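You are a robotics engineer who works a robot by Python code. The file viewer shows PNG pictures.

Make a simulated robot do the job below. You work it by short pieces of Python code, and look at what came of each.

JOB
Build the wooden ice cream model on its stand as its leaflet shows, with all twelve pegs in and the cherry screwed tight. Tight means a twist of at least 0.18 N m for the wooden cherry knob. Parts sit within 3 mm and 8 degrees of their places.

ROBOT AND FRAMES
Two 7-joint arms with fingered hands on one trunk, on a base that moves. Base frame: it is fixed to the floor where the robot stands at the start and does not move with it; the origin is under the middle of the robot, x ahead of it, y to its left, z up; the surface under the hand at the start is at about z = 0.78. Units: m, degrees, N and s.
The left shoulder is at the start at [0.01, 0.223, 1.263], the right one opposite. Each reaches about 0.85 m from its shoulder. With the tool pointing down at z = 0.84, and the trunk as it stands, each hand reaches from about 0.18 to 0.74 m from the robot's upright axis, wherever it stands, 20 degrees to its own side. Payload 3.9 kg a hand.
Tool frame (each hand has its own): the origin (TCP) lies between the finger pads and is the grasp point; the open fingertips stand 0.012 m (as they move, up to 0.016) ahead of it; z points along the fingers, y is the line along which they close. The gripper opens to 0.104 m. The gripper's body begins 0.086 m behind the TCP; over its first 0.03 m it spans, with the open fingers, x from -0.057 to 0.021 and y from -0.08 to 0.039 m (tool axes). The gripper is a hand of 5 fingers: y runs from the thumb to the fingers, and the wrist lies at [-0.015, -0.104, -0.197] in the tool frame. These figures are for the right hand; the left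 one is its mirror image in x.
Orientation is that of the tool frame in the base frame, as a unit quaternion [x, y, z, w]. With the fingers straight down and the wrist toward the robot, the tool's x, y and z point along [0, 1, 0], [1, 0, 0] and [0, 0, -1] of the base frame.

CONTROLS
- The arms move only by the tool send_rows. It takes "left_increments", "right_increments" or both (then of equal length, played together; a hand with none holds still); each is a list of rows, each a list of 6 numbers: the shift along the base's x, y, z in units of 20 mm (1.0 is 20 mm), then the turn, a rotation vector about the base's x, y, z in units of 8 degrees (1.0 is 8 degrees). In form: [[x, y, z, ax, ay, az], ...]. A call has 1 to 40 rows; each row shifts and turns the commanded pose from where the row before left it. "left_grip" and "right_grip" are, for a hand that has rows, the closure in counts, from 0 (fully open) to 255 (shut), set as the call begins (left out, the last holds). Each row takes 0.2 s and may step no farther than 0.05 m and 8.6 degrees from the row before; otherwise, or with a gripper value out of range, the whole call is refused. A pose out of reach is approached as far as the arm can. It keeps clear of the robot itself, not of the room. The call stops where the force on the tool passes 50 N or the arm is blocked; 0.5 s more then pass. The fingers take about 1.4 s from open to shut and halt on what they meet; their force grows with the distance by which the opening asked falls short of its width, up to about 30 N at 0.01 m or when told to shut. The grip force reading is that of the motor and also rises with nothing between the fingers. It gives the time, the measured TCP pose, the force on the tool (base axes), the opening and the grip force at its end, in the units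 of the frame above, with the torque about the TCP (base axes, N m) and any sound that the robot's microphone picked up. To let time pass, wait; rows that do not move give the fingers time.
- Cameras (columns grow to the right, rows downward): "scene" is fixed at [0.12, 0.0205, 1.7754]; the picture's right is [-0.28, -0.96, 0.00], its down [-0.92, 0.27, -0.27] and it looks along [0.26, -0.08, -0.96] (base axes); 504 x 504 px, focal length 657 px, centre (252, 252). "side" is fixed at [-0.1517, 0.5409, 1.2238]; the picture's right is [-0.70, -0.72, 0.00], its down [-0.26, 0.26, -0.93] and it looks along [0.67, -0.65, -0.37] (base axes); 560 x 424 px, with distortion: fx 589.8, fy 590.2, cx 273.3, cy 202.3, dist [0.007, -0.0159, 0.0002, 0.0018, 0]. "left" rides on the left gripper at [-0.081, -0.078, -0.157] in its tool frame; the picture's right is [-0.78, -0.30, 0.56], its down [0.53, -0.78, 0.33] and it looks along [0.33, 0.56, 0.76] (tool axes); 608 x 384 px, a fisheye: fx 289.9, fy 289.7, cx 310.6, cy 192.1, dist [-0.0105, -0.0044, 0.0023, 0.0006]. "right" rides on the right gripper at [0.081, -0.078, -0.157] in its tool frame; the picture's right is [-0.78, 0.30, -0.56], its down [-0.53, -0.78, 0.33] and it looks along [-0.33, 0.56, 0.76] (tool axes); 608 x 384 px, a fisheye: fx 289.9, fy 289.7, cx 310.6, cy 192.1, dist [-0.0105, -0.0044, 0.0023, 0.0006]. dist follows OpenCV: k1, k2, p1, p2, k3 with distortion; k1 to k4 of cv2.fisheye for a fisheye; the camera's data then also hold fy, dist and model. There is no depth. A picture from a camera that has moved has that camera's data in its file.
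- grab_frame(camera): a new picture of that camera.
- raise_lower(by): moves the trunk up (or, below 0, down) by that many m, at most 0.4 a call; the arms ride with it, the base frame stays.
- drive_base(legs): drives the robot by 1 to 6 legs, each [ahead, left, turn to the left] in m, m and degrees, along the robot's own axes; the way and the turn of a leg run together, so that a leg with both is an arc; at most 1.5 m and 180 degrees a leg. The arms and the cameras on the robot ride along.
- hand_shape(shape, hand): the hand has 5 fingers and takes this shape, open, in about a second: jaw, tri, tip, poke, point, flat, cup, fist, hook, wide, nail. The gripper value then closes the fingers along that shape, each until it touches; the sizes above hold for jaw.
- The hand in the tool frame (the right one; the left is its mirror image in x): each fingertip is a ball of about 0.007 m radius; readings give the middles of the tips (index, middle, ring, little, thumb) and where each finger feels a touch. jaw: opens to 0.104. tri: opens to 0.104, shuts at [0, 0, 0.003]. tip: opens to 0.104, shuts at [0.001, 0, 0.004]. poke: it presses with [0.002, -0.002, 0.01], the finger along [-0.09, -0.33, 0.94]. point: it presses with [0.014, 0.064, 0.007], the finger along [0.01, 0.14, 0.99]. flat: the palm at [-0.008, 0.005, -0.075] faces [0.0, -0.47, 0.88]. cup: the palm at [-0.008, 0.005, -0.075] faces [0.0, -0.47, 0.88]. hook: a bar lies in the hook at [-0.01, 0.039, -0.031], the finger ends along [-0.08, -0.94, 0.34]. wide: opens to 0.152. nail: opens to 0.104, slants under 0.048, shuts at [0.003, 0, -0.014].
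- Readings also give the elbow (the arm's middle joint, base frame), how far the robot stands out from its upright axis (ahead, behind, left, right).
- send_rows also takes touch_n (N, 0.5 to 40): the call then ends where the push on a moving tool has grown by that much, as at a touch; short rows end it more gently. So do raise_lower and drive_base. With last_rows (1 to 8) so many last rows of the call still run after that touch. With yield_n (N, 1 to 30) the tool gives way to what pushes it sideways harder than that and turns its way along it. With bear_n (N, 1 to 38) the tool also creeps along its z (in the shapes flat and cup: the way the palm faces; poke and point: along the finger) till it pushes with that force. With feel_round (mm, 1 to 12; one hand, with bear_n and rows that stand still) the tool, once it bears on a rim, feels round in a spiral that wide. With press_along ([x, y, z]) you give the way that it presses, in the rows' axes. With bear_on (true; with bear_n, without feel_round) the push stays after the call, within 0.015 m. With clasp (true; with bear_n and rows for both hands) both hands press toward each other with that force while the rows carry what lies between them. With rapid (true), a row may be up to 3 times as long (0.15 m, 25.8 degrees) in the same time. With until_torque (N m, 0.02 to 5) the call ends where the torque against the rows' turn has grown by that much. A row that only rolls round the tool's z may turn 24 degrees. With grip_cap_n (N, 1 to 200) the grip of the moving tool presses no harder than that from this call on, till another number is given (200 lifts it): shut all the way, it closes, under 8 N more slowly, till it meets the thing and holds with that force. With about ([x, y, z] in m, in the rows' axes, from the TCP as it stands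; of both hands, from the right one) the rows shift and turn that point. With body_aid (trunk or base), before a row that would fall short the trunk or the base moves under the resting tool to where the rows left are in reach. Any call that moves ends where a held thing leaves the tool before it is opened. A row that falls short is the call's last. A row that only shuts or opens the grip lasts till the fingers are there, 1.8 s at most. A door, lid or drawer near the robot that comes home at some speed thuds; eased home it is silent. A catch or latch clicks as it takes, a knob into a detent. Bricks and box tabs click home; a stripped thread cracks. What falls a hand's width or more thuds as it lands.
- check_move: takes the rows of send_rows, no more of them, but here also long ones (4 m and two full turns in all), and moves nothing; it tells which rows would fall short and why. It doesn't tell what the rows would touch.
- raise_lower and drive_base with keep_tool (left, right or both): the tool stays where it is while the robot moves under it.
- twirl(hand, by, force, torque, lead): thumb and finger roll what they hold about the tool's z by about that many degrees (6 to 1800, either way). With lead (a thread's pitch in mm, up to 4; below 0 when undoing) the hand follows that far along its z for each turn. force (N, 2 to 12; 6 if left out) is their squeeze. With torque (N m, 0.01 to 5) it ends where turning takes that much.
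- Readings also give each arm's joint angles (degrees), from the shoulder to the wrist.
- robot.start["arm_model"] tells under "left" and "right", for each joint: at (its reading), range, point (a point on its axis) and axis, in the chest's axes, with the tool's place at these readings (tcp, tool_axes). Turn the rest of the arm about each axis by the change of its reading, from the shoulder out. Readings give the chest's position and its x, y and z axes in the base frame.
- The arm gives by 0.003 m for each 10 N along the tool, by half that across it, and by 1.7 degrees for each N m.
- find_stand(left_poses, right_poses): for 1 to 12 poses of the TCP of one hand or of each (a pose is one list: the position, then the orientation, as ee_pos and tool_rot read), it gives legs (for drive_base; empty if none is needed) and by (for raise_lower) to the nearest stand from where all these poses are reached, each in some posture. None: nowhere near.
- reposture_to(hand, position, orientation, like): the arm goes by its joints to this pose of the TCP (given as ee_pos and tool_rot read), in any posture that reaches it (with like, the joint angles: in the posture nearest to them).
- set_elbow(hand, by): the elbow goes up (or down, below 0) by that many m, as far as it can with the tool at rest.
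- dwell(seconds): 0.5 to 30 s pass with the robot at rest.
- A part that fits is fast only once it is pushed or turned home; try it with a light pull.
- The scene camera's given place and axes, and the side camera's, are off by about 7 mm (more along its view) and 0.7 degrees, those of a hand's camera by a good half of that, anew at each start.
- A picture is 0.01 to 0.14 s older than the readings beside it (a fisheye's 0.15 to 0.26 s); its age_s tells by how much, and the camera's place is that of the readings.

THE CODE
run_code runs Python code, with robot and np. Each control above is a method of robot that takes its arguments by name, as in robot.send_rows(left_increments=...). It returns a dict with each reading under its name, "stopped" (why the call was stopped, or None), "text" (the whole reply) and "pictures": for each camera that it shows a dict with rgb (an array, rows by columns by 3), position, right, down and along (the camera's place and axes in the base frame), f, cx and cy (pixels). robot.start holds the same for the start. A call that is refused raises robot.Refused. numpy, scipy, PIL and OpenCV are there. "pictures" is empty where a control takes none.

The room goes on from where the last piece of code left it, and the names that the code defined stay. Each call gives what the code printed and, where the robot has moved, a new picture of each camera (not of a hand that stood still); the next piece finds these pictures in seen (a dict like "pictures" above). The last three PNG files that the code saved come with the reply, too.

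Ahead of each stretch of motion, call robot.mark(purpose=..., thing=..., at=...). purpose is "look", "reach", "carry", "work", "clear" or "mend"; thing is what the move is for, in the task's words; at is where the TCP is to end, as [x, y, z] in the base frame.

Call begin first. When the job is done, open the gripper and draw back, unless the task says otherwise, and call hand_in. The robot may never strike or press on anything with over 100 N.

Request:
begin()

```text
The code runs in /workdir/runs/start0.
t: 0.0
left_ee_pos: [0.6007, 0.0803, 1.0786]
left_tool_rot: [0.707, 0.707, -0.001, -0.001]
left_ft_force: [-0.4, -0.5, 0.2]
left_ft_torque: [0.0, 0.0, 0.0]
left_finger_gap: 0.1037
left_grasp_force: 0.1
left_shape: jaw
left_fingertips: [[-0.0053, 0.0574, 0.0023], [0.0109, 0.0593, 0.0047], [0.0275, 0.0604, -0.0003], [0.0424, 0.0568, -0.0191], [-0.0001, -0.0593, 0.0012]]
left_joint angles: [73.8, 20.6, -62.0, 82.7, 41.4, -86.3, 51.0]
left_elbow: [0.3117, 0.322, 1.1881]
right_ee_pos: [0.3526, -0.2566, 0.9923]
right_tool_rot: [0.707, 0.707, 0.0, 0.0]
right_ft_force: [0.9, -0.6, 0.9]
right_ft_torque: [0.0, -0.01, -0.02]
right_finger_gap: 0.1036
right_grasp_force: 0.0
right_shape: jaw
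right_fingertips: [[0.006, 0.0585, 0.0034], [-0.0102, 0.0586, 0.0037], [-0.0284, 0.059, 0.0003], [-0.0436, 0.0569, -0.0188], [0.0, -0.0592, 0.0017]]
right_joint angles: [7.1, 8.8, 8.1, 140.2, 12.4, -110.7, 1.7]
right_elbow: [0.0674, -0.2773, 0.9452]
trunk travel left (down, up): [-0.377, 0.014]
robot x, y, heading: [0.0057, -0.002, 0.1]
stands out: [0.675, 0.312, 0.4, 0.333]
chest position: [-0.0277, -0.0017, 1.2621]
chest axes: [[1.0, 0.0, -0.0025], [0.0, 1.0, 0.0003], [0.0025, -0.0003, 1.0]]
at 0 s; pictures: scene, right, left, side
```

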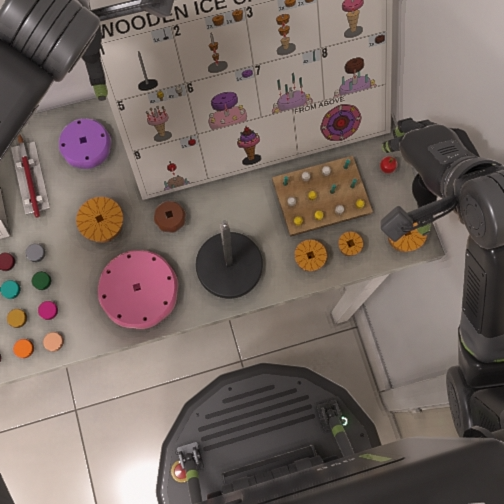

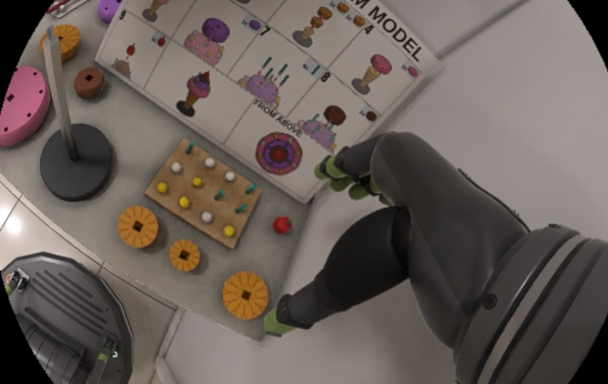

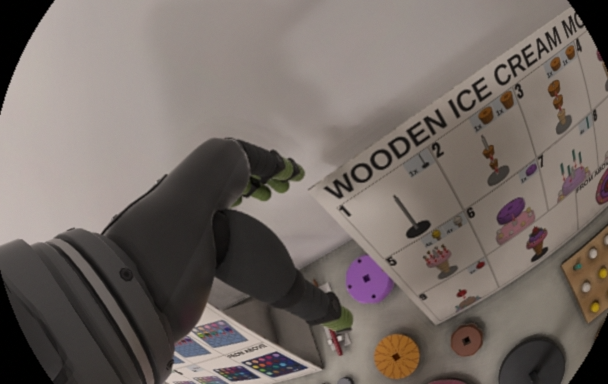

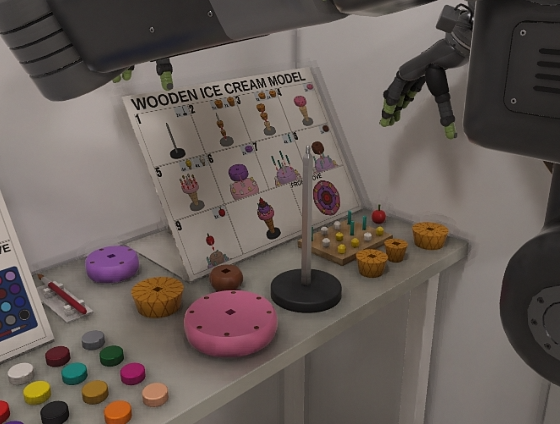

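```python
import cv2, os
from PIL import Image
print(robot.start.keys())
P=robot.start['pictures']
for k,v in P.items():
    print(k,{a:(b if a!='rgb' else b.shape) for a,b in v.items()})
def crop(p,box,s,name):
    im=Image.fromarray(p['rgb'] if isinstance(p,dict) else p).crop(box)
    im=im.resize((int(im.width*s),int(im.height*s)),Image.LANCZOS); im.save(name)
crop(P['scene'],(90,0,400,210),4,'a.png')
crop(P['side'],(115,60,375,290),4.5,'b.png')
crop(P['right'],(90,0,450,210),3.5,'c.png')
print(robot.start['arm_model'])
```

```text
dict_keys(['stopped', 'text', 't', 'left_ee_pos', 'left_tool_rot', 'left_ft_force', 'left_ft_torque', 'left_finger_gap', 'left_grasp_force', 'left_shape', 'left_fingertips', 'left_joint angles', 'left_elbow', 'right_ee_pos', 'right_tool_rot', 'right_ft_force', 'right_ft_torque', 'right_finger_gap', 'right_grasp_force', 'right_shape', 'right_fingertips', 'right_joint angles', 'right_elbow', 'trunk travel left (down, up)', 'robot x, y, heading', 'stands out', 'chest position', 'chest axes', 'pictures', 'arm_model'])
scene {'position': array([0.12  , 0.0205, 1.7754]), 'right': array([-0.2843, -0.9587,  0.    ]), 'down': array([-0.9237,  0.2739, -0.2677]), 'along': array([ 0.2567, -0.0761, -0.9635]), 'f': 656.6, 'cx': 252.0, 'cy': 252.0, 'age_s': 0.101, 'rgb': (504, 504, 3)}
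right {'position': array([ 0.2768, -0.1744,  1.1488]), 'right': array([ 0.2959, -0.776 ,  0.557 ]), 'down': array([-0.7776, -0.5343, -0.3314]), 'along': array([ 0.5548, -0.335 , -0.7615]), 'f': 289.9, 'cx': 310.6, 'cy': 192.1, 'fy': 289.7, 'dist': array([-0.0105, -0.0044,  0.0023,  0.0006]), 'model': 'fisheye', 'age_s': 0.225, 'rgb': (384, 608, 3)}
left {'position': array([5.1930e-01, 6.0000e-04, 1.2366e+00]), 'right': array([-0.2953, -0.7767, -0.5563]), 'down': array([-0.7773,  0.5339, -0.3327]), 'along': array([ 0.5555,  0.3342, -0.7614]), 'f': 289.9, 'cx': 310.6, 'cy': 192.1, 'fy': 289.7, 'dist': array([-0.0105, -0.0044,  0.0023,  0.0006]), 'model': 'fisheye', 'age_s': 0.235, 'rgb': (384, 608, 3)}
side {'position': array([-0.1517,  0.5409,  1.2238]), 'right': array([-0.6972, -0.7169,  0.    ]), 'down': array([-0.2639,  0.2566, -0.9298]), 'along': array([ 0.6666, -0.6483, -0.3681]), 'f': 589.8, 'cx': 273.3, 'cy': 202.3, 'fy': 590.2, 'dist': array([ 0.007 , -0.0159,  0.0002,  0.0018,  0.    ]), 'model': 'radial', 'age_s': 0.071, 'rgb': (424, 560, 3)}
{'left': {'at': [73.79, 20.59, -62.02, 82.72, 41.42, -86.34, 50.99], 'range': [[-66.0, 170.0], [-23.0, 147.0], [-147.0, 147.0], [2.0, 144.0], [-164.0, 164.0], [-115.0, 115.0], [-172.0, 172.0]], 'point': [[0.0385, 0.1539, 0.0006], [0.0385, 0.2234, 0.0006], [0.1269, 0.258, -0.025], [0.3417, 0.3221, -0.0775], [0.4106, 0.2561, -0.0517], [0.5215, 0.0967, 0.0158], [0.5547, 0.0967, -0.028]], 'axis': [[0.0, -1.0, 0.0003], [0.2781, 0.0003, 0.9606], [-0.8992, -0.3517, 0.2604], [-0.087, -0.4395, -0.894], [-0.5394, 0.7753, -0.3286], [-0.6194, -0.6297, -0.4689], [-0.6037, 0.0001, 0.7972]], 'slides': [False, False, False, False, False, False, False], 'tcp': [0.6264, 0.0817, -0.1812], 'tool_axes': [[-0.0001, 1.0, -0.0003], [1.0, 0.0001, 0.0024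], [0.0024, -0.0003, -1.0]]}, 'right': {'at': [7.07, 8.82, 8.11, 140.25, 12.44, -110.7, 1.74], 'range': [[-66.0, 170.0], [-23.0, 147.0], [-147.0, 147.0], [2.0, 144.0], [-164.0, 164.0], [-115.0, 115.0], [-172.0, 172.0]], 'point': [[0.0385, -0.1532, 0.0007], [0.0385, -0.2227, 0.0007], [0.0506, -0.2378, -0.0957], [0.0984, -0.2758, -0.3176], [0.1665, -0.2771, -0.246], [0.2759, -0.2711, -0.072], [0.3091, -0.2712, -0.1159]], 'axis': [[0.0, -1.0, 0.0003], [-0.9922, 0.0, -0.1243], [0.1229, -0.1536, -0.9805], [-0.1589, -0.9783, 0.1334], [0.532, 0.029, 0.8462], [0.0241, -0.9995, 0.0191], [0.6037, -0.0007, -0.7972]], 'slides': [False, False, False, False, False, False, False], 'tcp': [0.3808, -0.2563, -0.269], 'tool_axes': [[0.0001, 1.0, -0.0008], [1.0, -0.0001, 0.0024], [0.0024, -0.0008, -1.0]]}}
at 0 s; pictures: a.png, b.png, c.png
```

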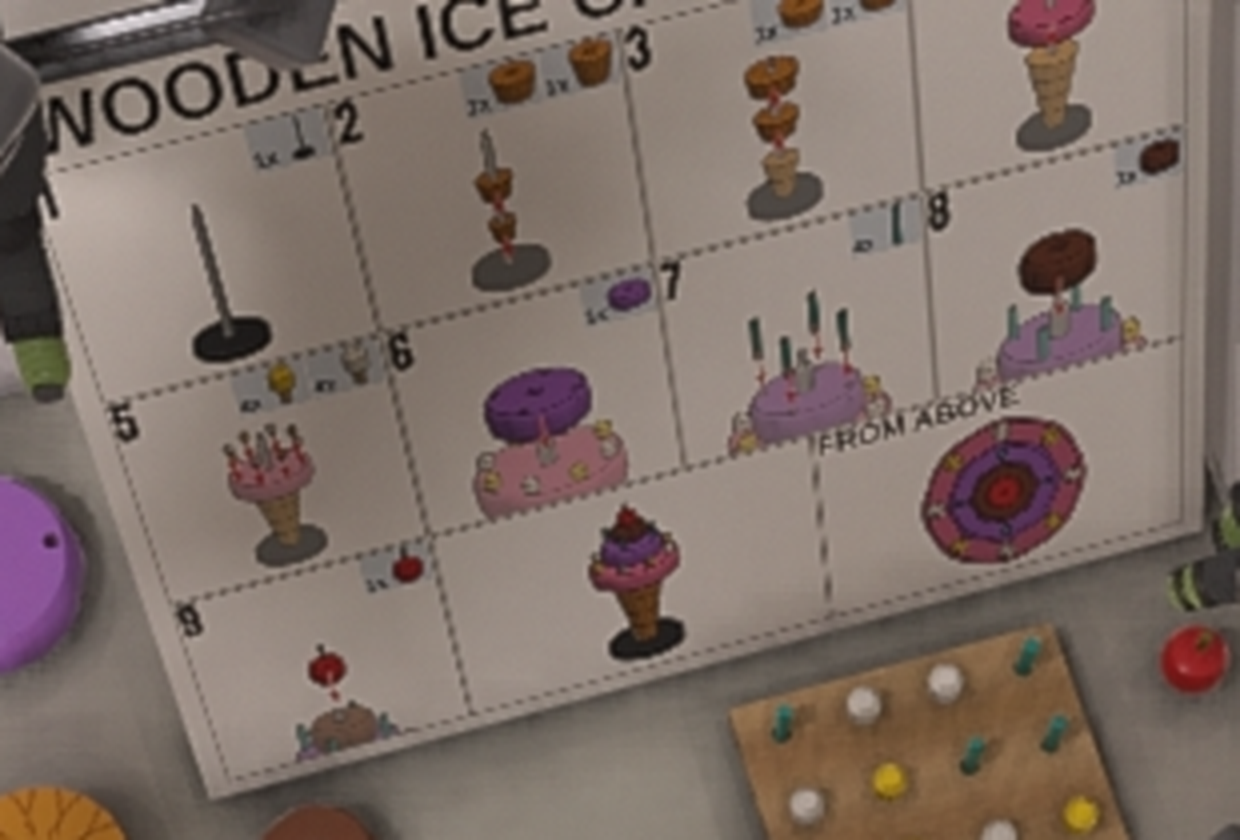

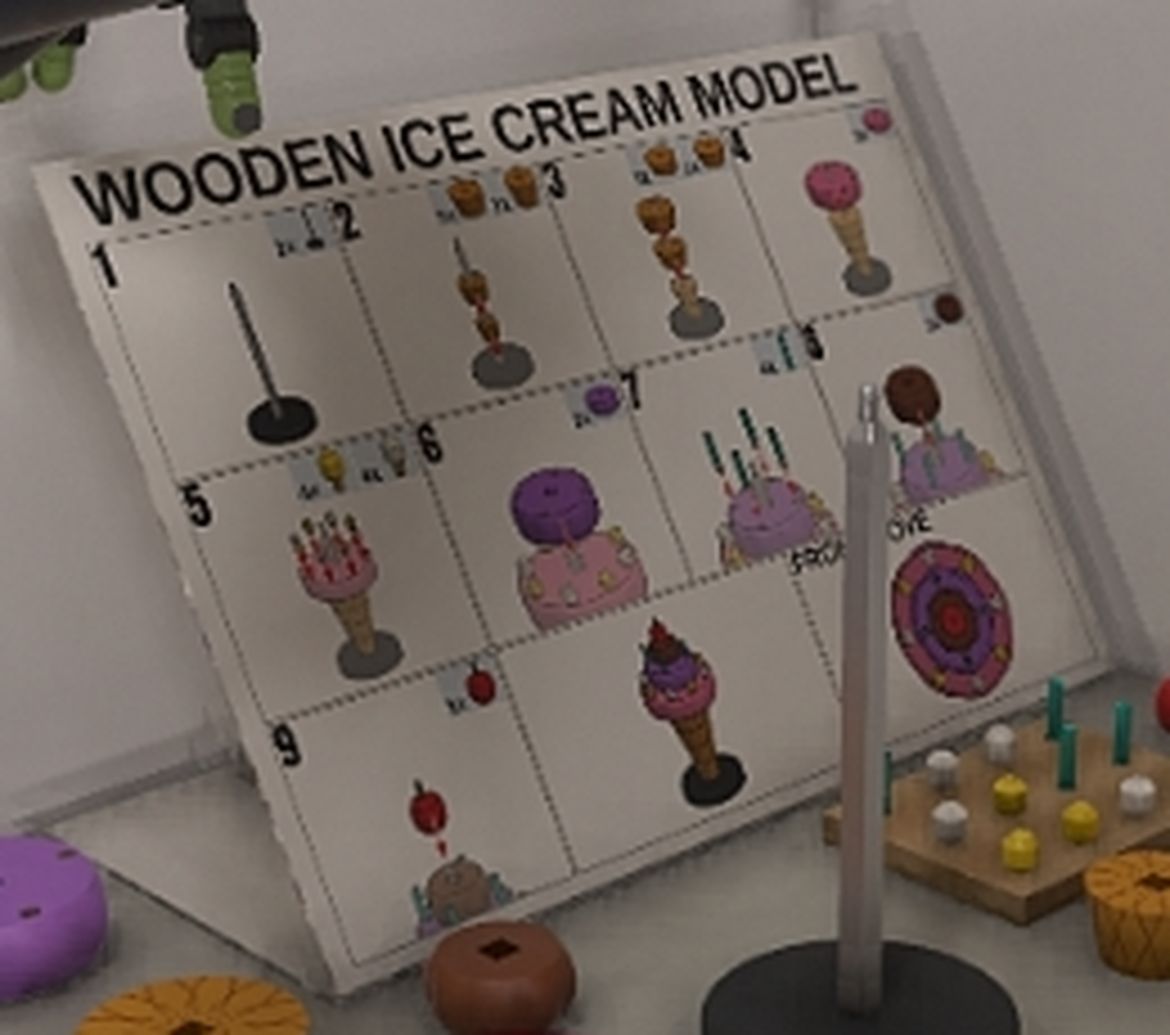

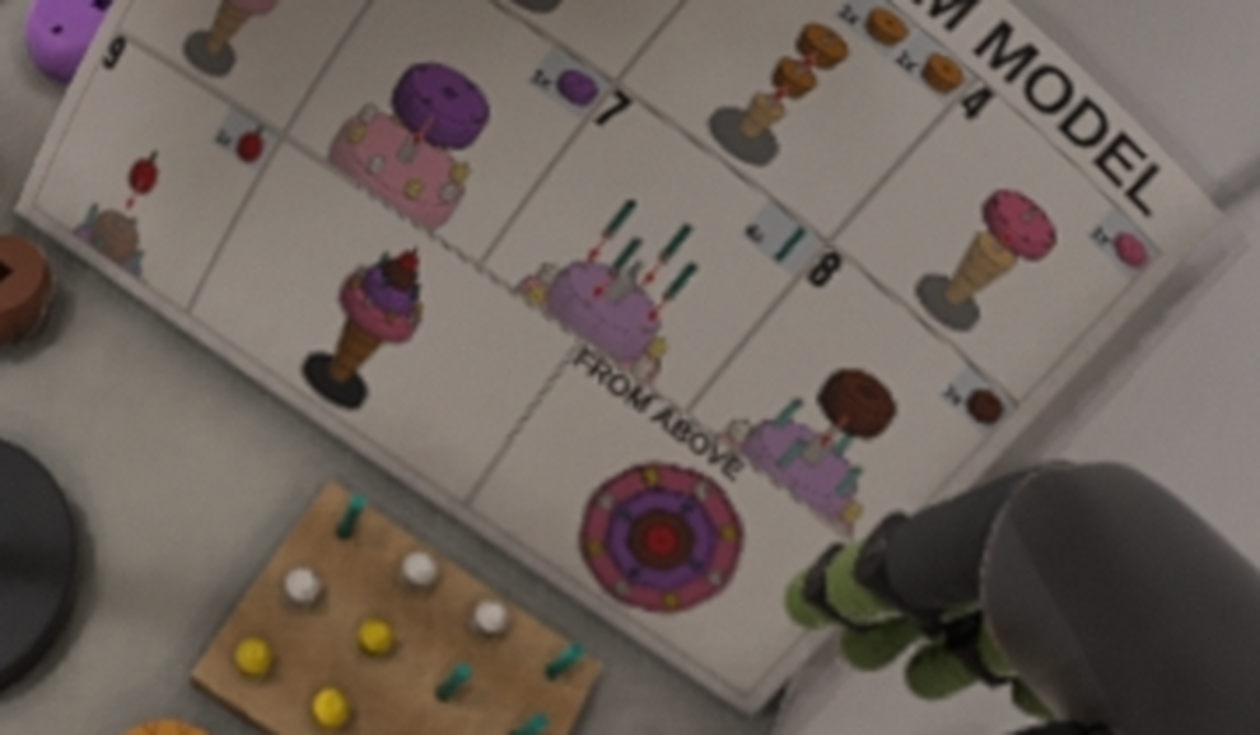

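```python
def grab(cam,n=1):
    ims=[];p=None
    for i in range(n):
        r=robot.grab_frame(camera=cam)
        p=r['pictures'][cam]; ims.append(p['rgb'].astype(np.float32))
    p=dict(p); p['rgb']=np.clip(np.mean(ims,0)+0.5,0,255).astype(np.uint8); p['f32']=np.mean(ims,0)
    return p
import time
t0=time.time()
S0={c:grab(c,6) for c in ['scene','side','right','left']}
print(time.time()-t0)
def crop(p,box,s,name,gain=1.0):
    a=p['rgb'] if isinstance(p,dict) else p
    a=np.clip(a.astype(np.float32)*gain,0,255).astype(np.uint8)
    im=Image.fromarray(a).crop(box)
    im=im.resize((int(im.width*s),int(im.height*s)),Image.BICUBIC); im.save(name)
crop(S0['scene'],(250,130,450,290),6,'a.png',1.3)
crop(S0['scene'],(50,105,280,340),5,'b.png',1.3)
crop(S0['right'],(20,20,320,340),3.6,'c.png',1.4)
```

```text
18.02253031730652
at 0 s; pictures: a.png, b.png, c.png
```

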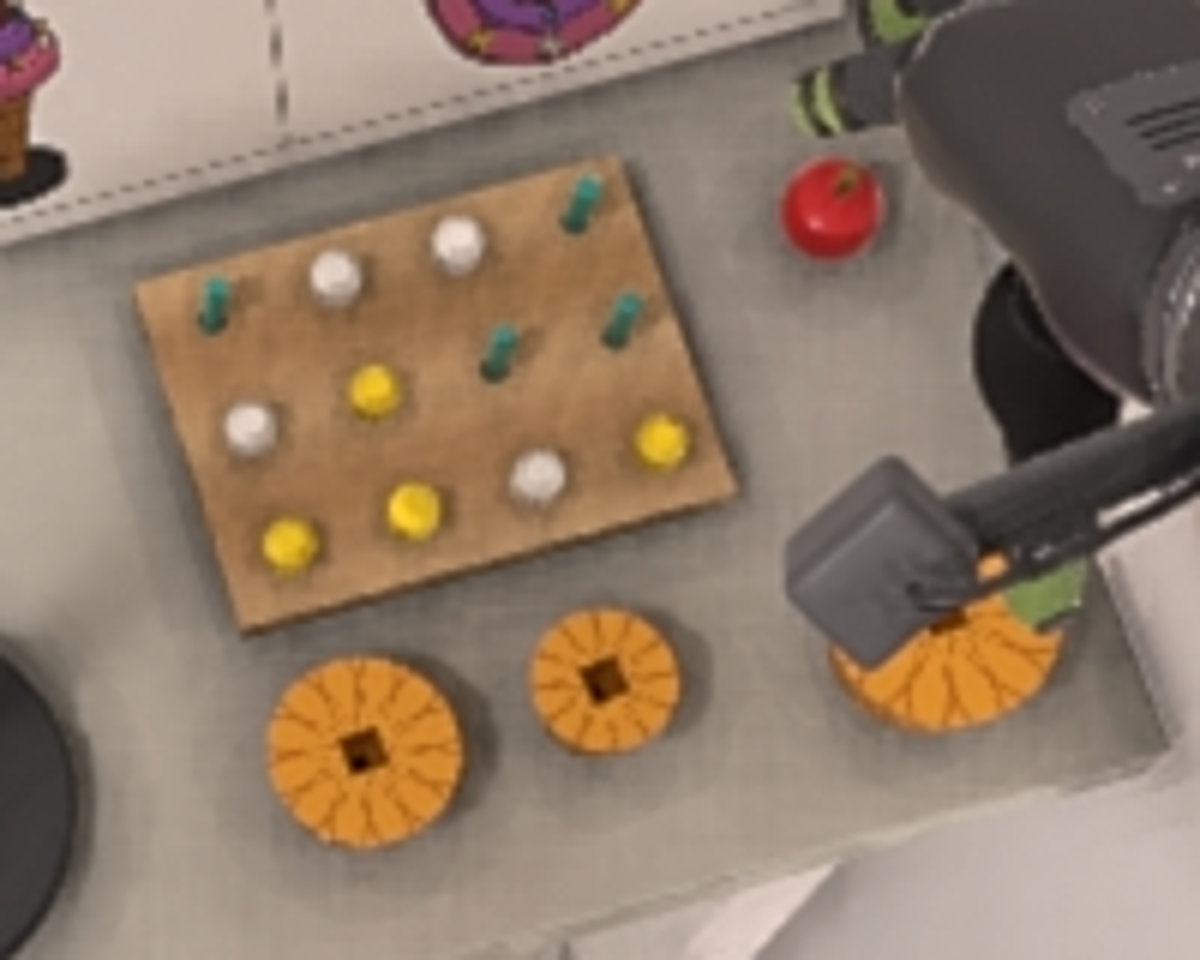

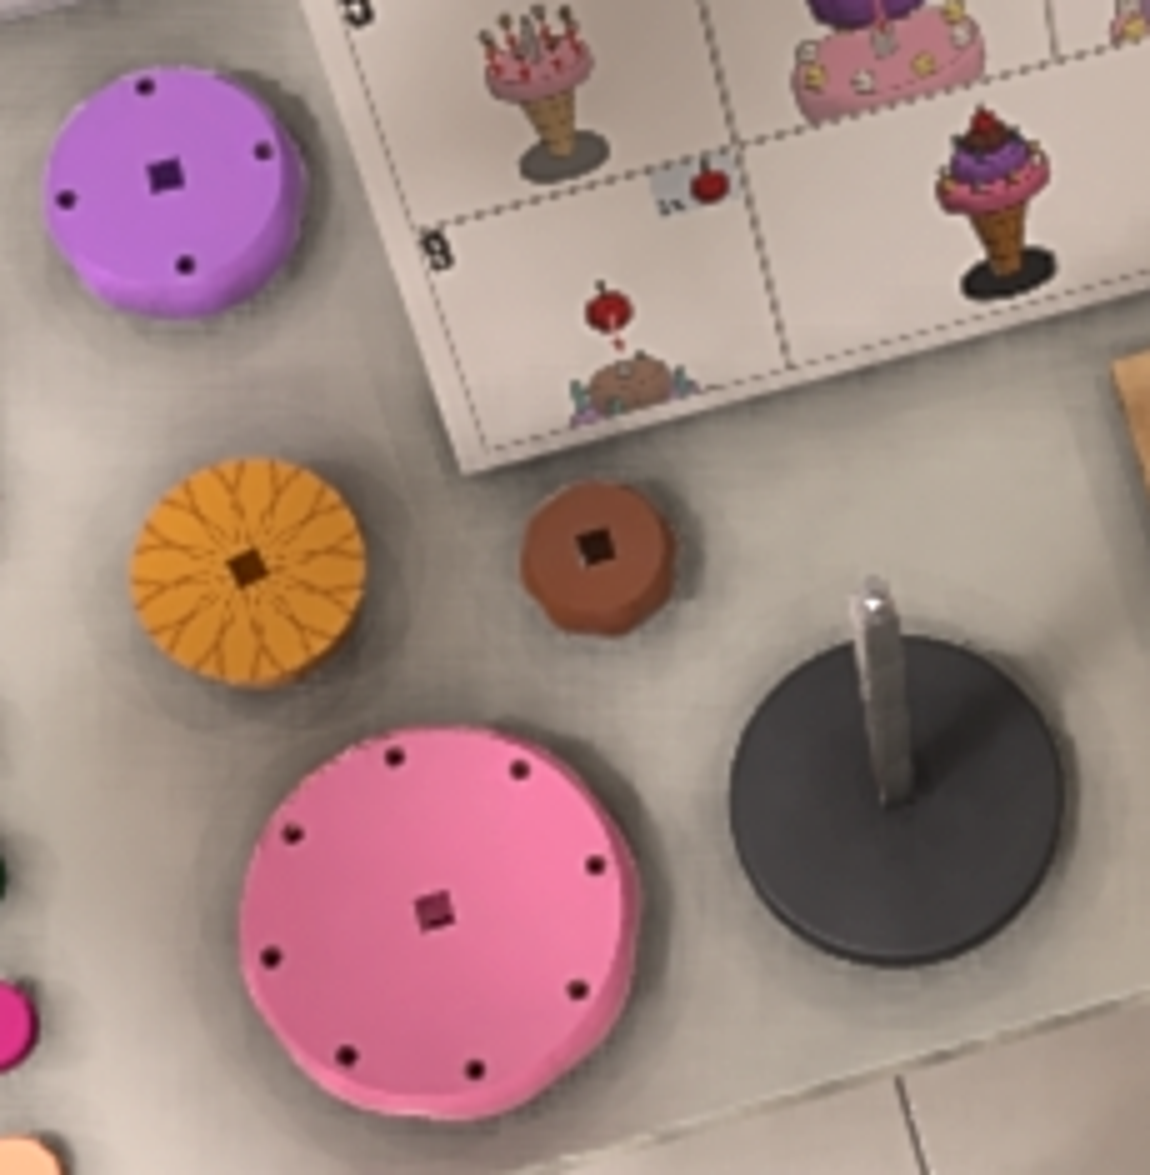

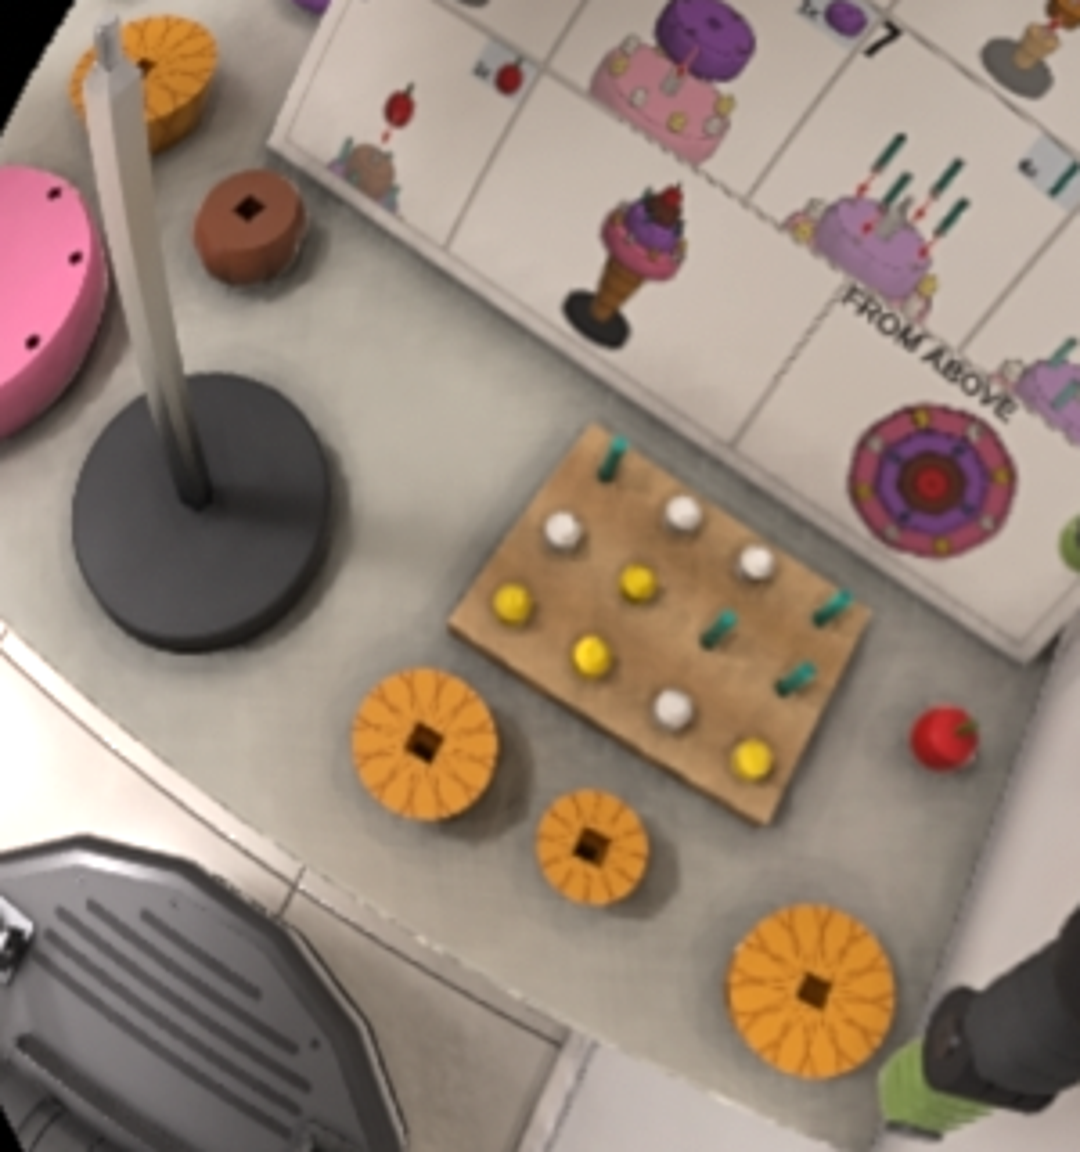

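```python
from scipy.spatial.transform import Rotation as Rot
from scipy.optimize import least_squares
np.set_printoptions(precision=4,suppress=True,linewidth=160)
def camRT(p):
    R=np.array([p['right'],p['down'],p['along']],float).T
    u,s,vt=np.linalg.svd(R); R=u@vt
    return R,np.array(p['position'],float)
def proj_c(p,Xc):
    Xc=np.atleast_2d(Xc); fx=p['f']; fy=p.get('fy',fx); m=p.get('model')
    if m=='fisheye':
        r=np.hypot(Xc[:,0],Xc[:,1])+1e-12; th=np.arctan2(r,Xc[:,2]); k=p['dist']
        td=th*(1+k[0]*th**2+k[1]*th**4+k[2]*th**6+k[3]*th**8)
        x=Xc[:,0]/r*td; y=Xc[:,1]/r*td
    else:
        x=Xc[:,0]/Xc[:,2]; y=Xc[:,1]/Xc[:,2]
        if m=='radial':
            k1,k2,p1,p2,k3=p['dist']; r2=x*x+y*y; d=1+k1*r2+k2*r2**2+k3*r2**3
            x,y=x*d+2*p1*x*y+p2*(r2+2*x*x), y*d+p1*(r2+2*y*y)+2*p2*x*y
    return np.stack([fx*x+p['cx'],fy*y+p['cy']],1)
def unproj_c(p,uv):
    uv=np.atleast_2d(np.array(uv,float)); fx=p['f']; fy=p.get('fy',fx); m=p.get('model')
    x=(uv[:,0]-p['cx'])/fx; y=(uv[:,1]-p['cy'])/fy
    if m=='fisheye':
        td=np.hypot(x,y)+1e-12; th=td.copy(); k=p['dist']
        for i in range(15): th=td/(1+k[0]*th**2+k[1]*th**4+k[2]*th**6+k[3]*th**8)
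        d=np.stack([x/td*np.sin(th),y/td*np.sin(th),np.cos(th)],1)
    else:
        if m=='radial':
            k1,k2,p1,p2,k3=p['dist']; x0,y0=x.copy(),y.copy()
            for i in range(15):
                r2=x*x+y*y; dd=1+k1*r2+k2*r2**2+k3*r2**3
                x,y=(x0-2*p1*x*y-p2*(r2+2*x*x))/dd,(y0-p1*(r2+2*y*y)-2*p2*x*y)/dd
        d=np.stack([x,y,np.ones_like(x)],1); d/=np.linalg.norm(d,axis=1)[:,None]
    return d
CORR={c:np.zeros(6) for c in ['scene','side','left','right']}   # camera-frame shift, rotvec
for c in S0: S0[c]['cam']=c
def RT(p,corr=None):
    R,t=camRT(p); c=CORR[p['cam']] if corr is None else corr
    return R@Rot.from_rotvec(c[3:]).as_matrix(), t+R@c[:3]
def proj(p,X,corr=None):
    R,t=RT(p,corr); return proj_c(p,(np.atleast_2d(X)-t)@R)
def ray(p,uv):
    R,t=RT(p); return t,unproj_c(p,uv)@R.T
def onz(p,uv,z):
    t,d=ray(p,uv); return t+d*((z-t[2])/d[:,2])[:,None]
def tri(obs):
    A=np.zeros((3,3));b=np.zeros(3)
    for p,uv in obs:
        t,d=ray(p,uv); d=d[0]; M=np.eye(3)-np.outer(d,d); A+=M; b+=M@t
    X=np.linalg.solve(A,b)
    r=least_squares(lambda X:np.concatenate([proj(p,X)[0]-uv for p,uv in obs]),X)
    return r.x,r.fun
from PIL import ImageDraw
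def view(p,box,s,name,gain=1.3,pts=None,grid=10,lines=None):
    # pixel coordinates: centre of pixel i is i
    a=p['f32'] if 'f32' in p else p['rgb'].astype(np.float32)
    x0,y0,x1,y1=box
    M=np.array([[s,0,-x0*s],[0,s,-y0*s]],float)
    o=cv2.warpAffine(a,M,(int((x1-x0)*s),int((y1-y0)*s)),flags=cv2.INTER_CUBIC)
    im=Image.fromarray(np.clip(o*gain,0,255).astype(np.uint8)); d=ImageDraw.Draw(im)
    if grid:
        for x in range(int(np.ceil(x0/grid))*grid,int(x1),grid):
            d.line([((x-x0)*s,0),((x-x0)*s,8)],fill=(0,255,255)); d.text(((x-x0)*s+2,8),str(x),fill=(0,255,255))
        for y in range(int(np.ceil(y0/grid))*grid,int(y1),grid):
            d.line([(0,(y-y0)*s),(8,(y-y0)*s)],fill=(0,255,255)); d.text((10,(y-y0)*s-5),str(y),fill=(0,255,255))
    if pts is not None:
        for u,v in np.atleast_2d(pts):
            X,Y=(u-x0)*s,(v-y0)*s; d.line([(X-4,Y),(X+4,Y)],fill=(0,255,0)); d.line([(X,Y-4),(X,Y+4)],fill=(0,255,0))
    if lines is not None:
        for L in lines:
            d.line([((u-x0)*s,(v-y0)*s) for u,v in L],fill=(0,255,255))
    if name: im.save(name)
    return im
view(S0['side'],(260,130,470,320),6,'a.png',1.5)
view(S0['side'],(70,230,300,370),5.5,'b.png',1.5)
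i1=view(S0['right'],(248,124,310,186),10,None,1.8); i2=view(S0['scene'],(310,92,372,154),10,None,1.6)
im=Image.new('RGB',(1240,620)); im.paste(i1,(0,0)); im.paste(i2,(620,0)); im.save('c.png')
```

```text
at 0 s; pictures: a.png, b.png, c.png
```

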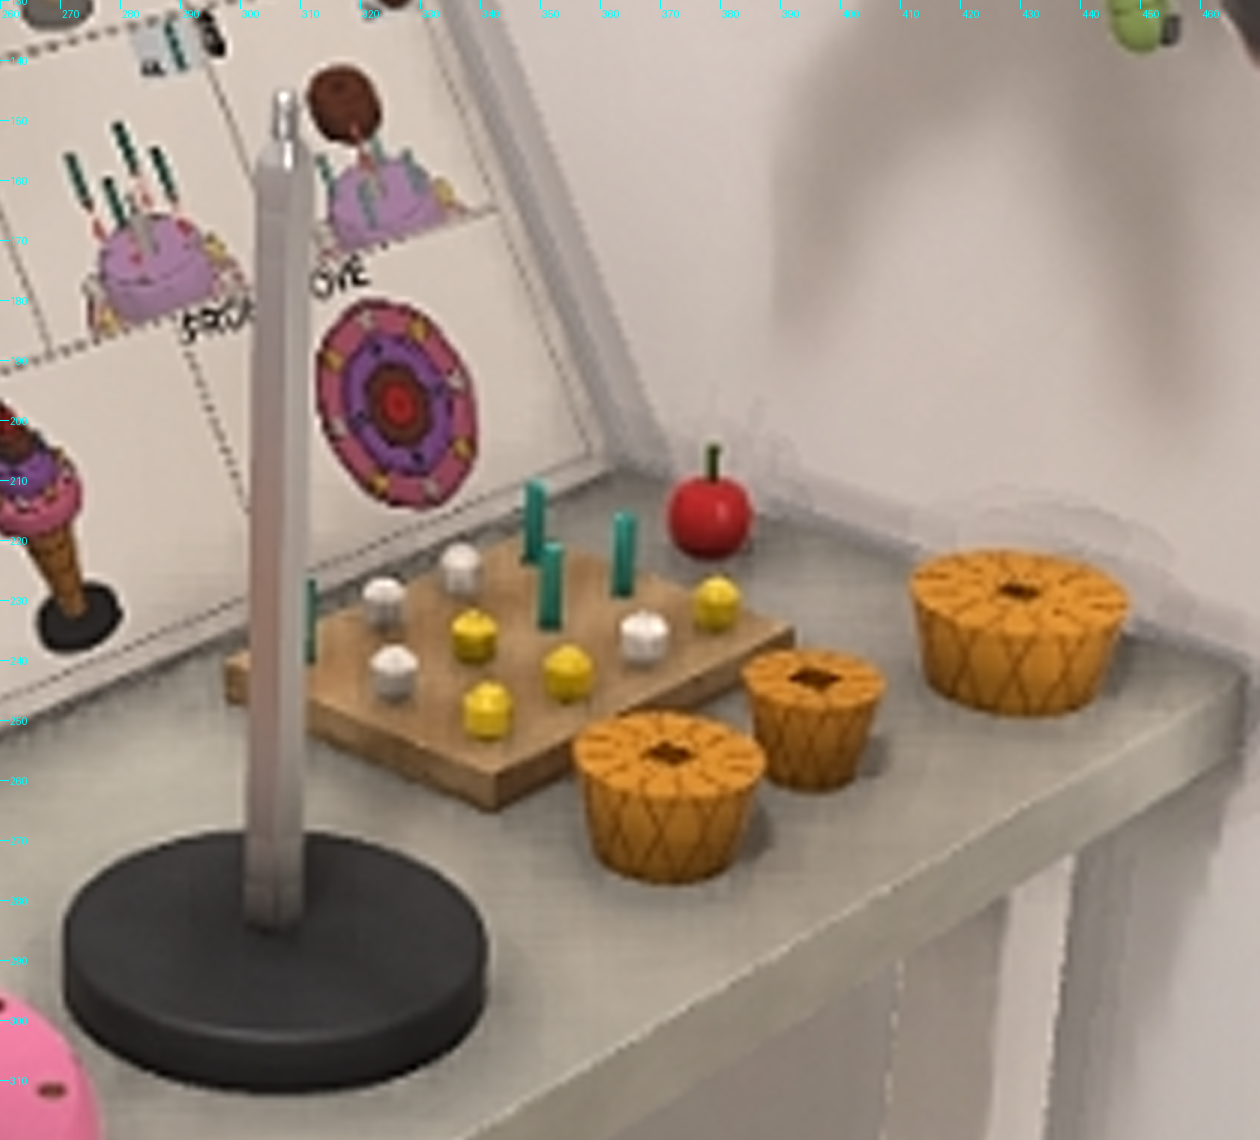

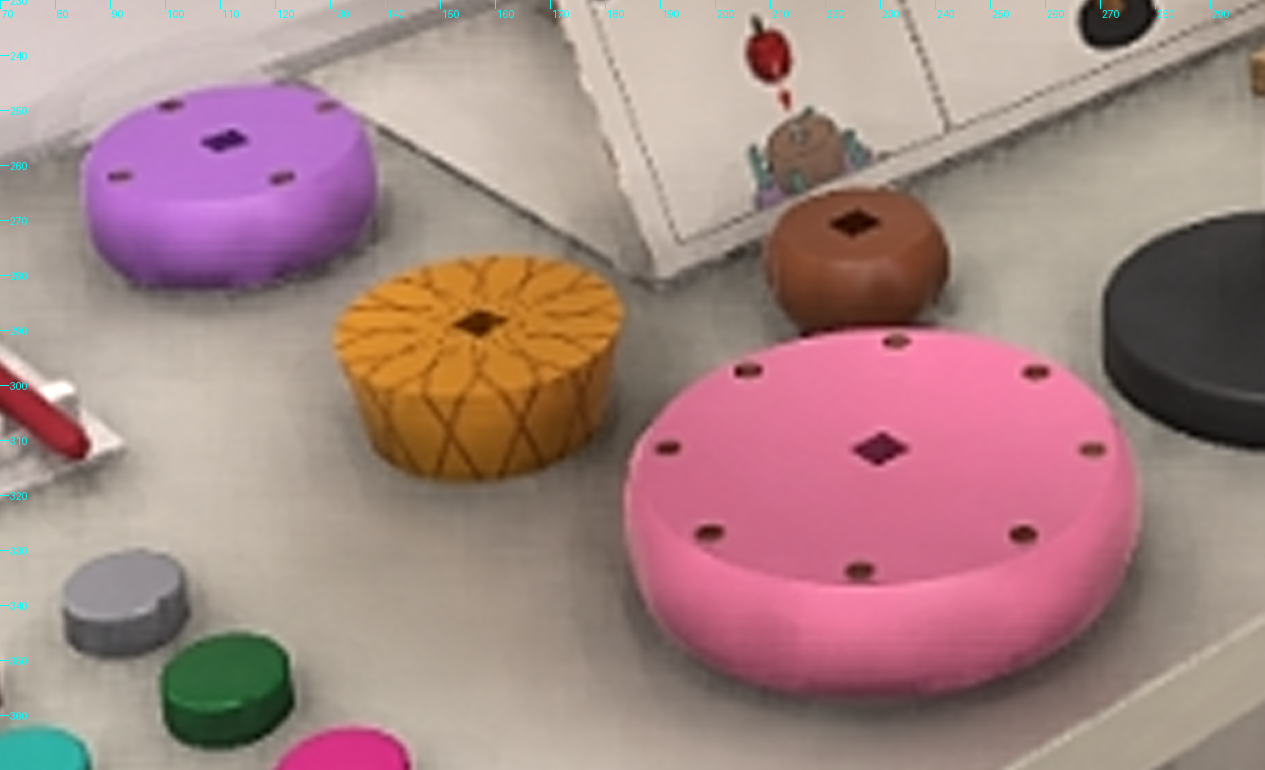

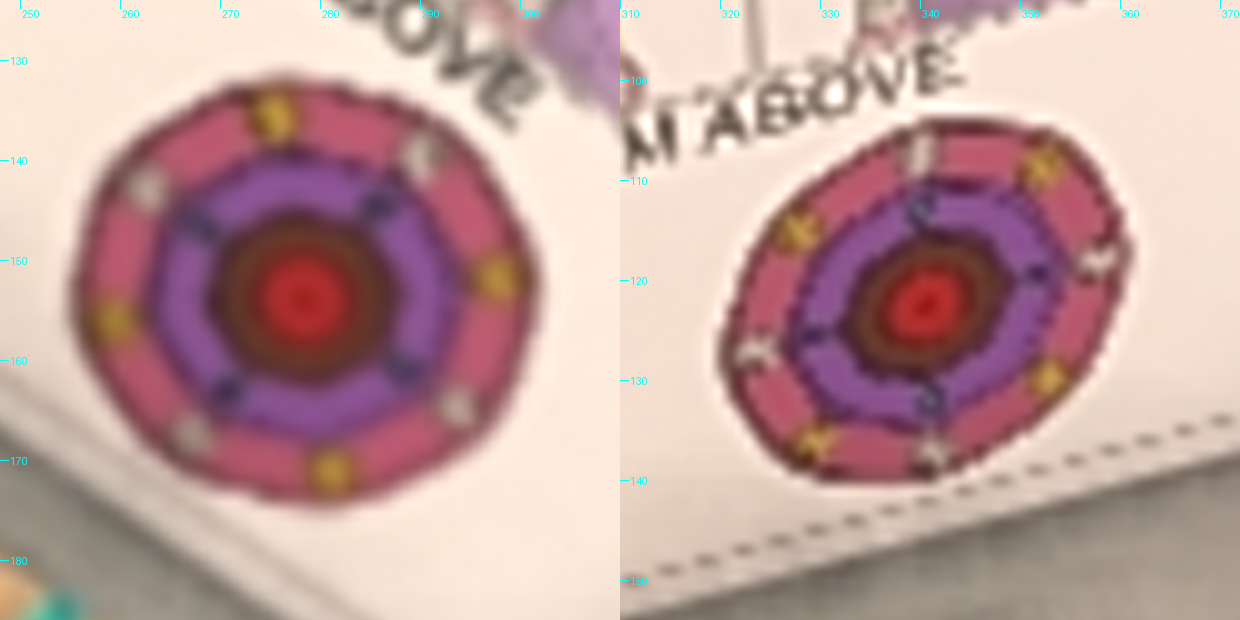

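```python
def img(p): return p['f32'] if 'f32' in p else p['rgb'].astype(np.float32)
def blob(p,uv,r,mode='dark',it=3):
    a=img(p); u,v=uv
    for k in range(it):
        x0,x1=int(max(0,u-r-3)),int(min(a.shape[1],u+r+4)); y0,y1=int(max(0,v-r-3)),int(min(a.shape[0],v+r+4))
        s=a[y0:y1,x0:x1]; yy,xx=np.mgrid[y0:y1,x0:x1]; d=np.hypot(xx-u,yy-v)
        if mode=='dark': g=-s.mean(2)
        elif mode=='yellow': g=(s[...,0]+s[...,1])/2/(s[...,2]+20)
        elif mode=='white': g=s[...,2]/(s[...,0]+5)
        elif mode=='teal': g=s[...,1]/(s[...,0]+15)
        elif mode=='red': g=s[...,0]/(s[...,1]+15)
        bg=np.median(g[(d>r)&(d<r+2)]); pk=np.percentile(g[d<r*0.6],80)
        w=np.clip(((g-bg)/(pk-bg)-0.25)/0.5,0,1)*(d<=r)
        u,v=(w*xx).sum()/w.sum(),(w*yy).sum()/w.sum()
    return np.array([u,v])
OBS=[]  # (picture, name, uv, sigma)
def add(p,name,uv,r=None,mode='dark',sig=0.3):
    q=blob(p,uv,r,mode) if r else np.array(uv,float)
    if np.linalg.norm(q-uv)>2: print('moved',name,p['cam'],uv,q)
    OBS.append((p,name,q,sig)); return q
sc,sd,rr,ll=S0['scene'],S0['side'],S0['right'],S0['left']
f=lambda X,Y:(50+(X+.5)/5-.5,105+(Y+.5)/5-.5)
for n,xy,r in [('pu',(166,176),6),('pu0',(145,86),3),('pu3',(263,151),3),('pu2',(185,265),3),('pu1',(66,199),3),('c4',(247,567),5.5),('br',(595,547),5.5),('pk',(434,911),6),
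  ('pk0',(394,757),3),('pk7',(519,769),3),('pk6',(596,865),3),('pk5',(578,990),3),('pk4',(475,1070),3),('pk3',(346,1056),3),('pk2',(270,958),3),('pk1',(292,833),3)]: add(sc,n,f(*xy),r)
f=lambda X,Y:(250+(X+.5)/6-.5,130+(Y+.5)/6-.5)
for n,xy,r,m in [('c2',(364,750),5.5,'dark'),('c1',(604,679),5.5,'dark'),('w1',(336,278),6,'white'),('w2',(458,244),6,'white'),('w3',(251,429),6,'white'),('w4',(538,477),6,'white'),
  ('y1',(375,391),6,'yellow'),('y2',(290,545),6,'yellow'),('y3',(414,511),6,'yellow'),('y4',(662,441),6,'yellow'),
  ('g1',(214,305),6,'teal'),('g2',(582,204),6,'teal'),('g3',(500,353),6,'teal'),('g4',(623,321),6,'teal'),('ch',(832,208),10,'red')]: add(sc,n,f(*xy),r,m,0.3 if m=='dark' else 0.6)
f=lambda X,Y:(70+X/5.5,230+Y/5.5)
for n,xy,r in [('pu',(224,140),5),('pu0',(170,105),3),('pu3',(328,106),3),('pu2',(282,178),3),('pu1',(120,177),3),('c4',(480,322),5.5),('br',(855,222),5),('pk',(880,449),6),
  ('pk0',(748,371),3.5),('pk7',(897,342),3),('pk6',(1036,373),3.5),('pk5',(1092,450),3.5),('pk4',(1023,535),3.5),('pk3',(860,571),3.5),('pk2',(709,533),3.5),('pk1',(667,448),3.5)]: add(sd,n,f(*xy),r)
f=lambda X,Y:(260+X/6,130+Y/6)
for n,xy,r,m in [('c2',(668,752),4.5,'dark'),('c1',(815,679),4.5,'dark'),('c3',(1019,592),4.5,'dark'),('w1',(383,602),5.5,'white'),('w2',(461,568),5.5,'white'),('w3',(394,673),5.5,'white'),('w4',(645,638),5.5,'white'),
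  ('y1',(474,636),5.5,'yellow'),('y2',(487,710),5.5,'yellow'),('y3',(568,673),5.5,'yellow'),('y4',(716,603),5.5,'yellow'),('ch',(711,517),9,'red')]: add(sd,n,f(*xy),r,m,0.3 if m=='dark' else 0.6)
for n,xy in [('g2',(535,522)),('g3',(551,587)),('g4',(624,555))]: add(sd,n,f(*xy),sig=0.8)
add(sd,'tip',f(285,93),sig=0.6)
f=lambda X,Y:(20+(X+.5)/3.6-.5,20+(Y+.5)/3.6-.5)
for n,xy,r,m in [('c2',(424,743),7,'dark'),('c1',(591,847),7,'dark'),('c3',(813,991),7,'dark'),('br',(249,208),5,'dark'),('pk7',(55,192),3,'dark'),('pk6',(76,258),3,'dark'),('pk5',(33,342),3,'dark'),
  ('w1',(683,514),7,'white'),('w2',(757,563),7,'white'),('w3',(562,531),7,'white'),('w4',(673,709),7,'white'),
  ('y1',(638,582),7,'yellow'),('y2',(512,604),7,'yellow'),('y3',(592,656),7,'yellow'),('y4',(752,760),7,'yellow'),
  ('g1',(613,459),7,'teal'),('g2',(832,609),7,'teal'),('g3',(718,629),7,'teal'),('g4',(796,679),7,'teal'),('ch',(944,739),11,'red')]: add(rr,n,f(*xy),r,m,0.3 if m=='dark' else 0.6)
view(ll,(330,225,608,384),4.5,'a.png',1.6)
view(rr,(25,10,115,190),6,'b.png',1.6)
view(sc,(190,210,270,305),10,'c.png',1.6)
```

```text
moved w1 side (323.8333333333333, 230.33333333333331) [322.7759 226.8413]
moved w2 side (336.8333333333333, 224.66666666666669) [335.8849 222.1417]
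moved g1 right (189.91666666666666, 147.13888888888889) [190.7426 144.8297]
at 0 s; pictures: a.png, b.png, c.png
```

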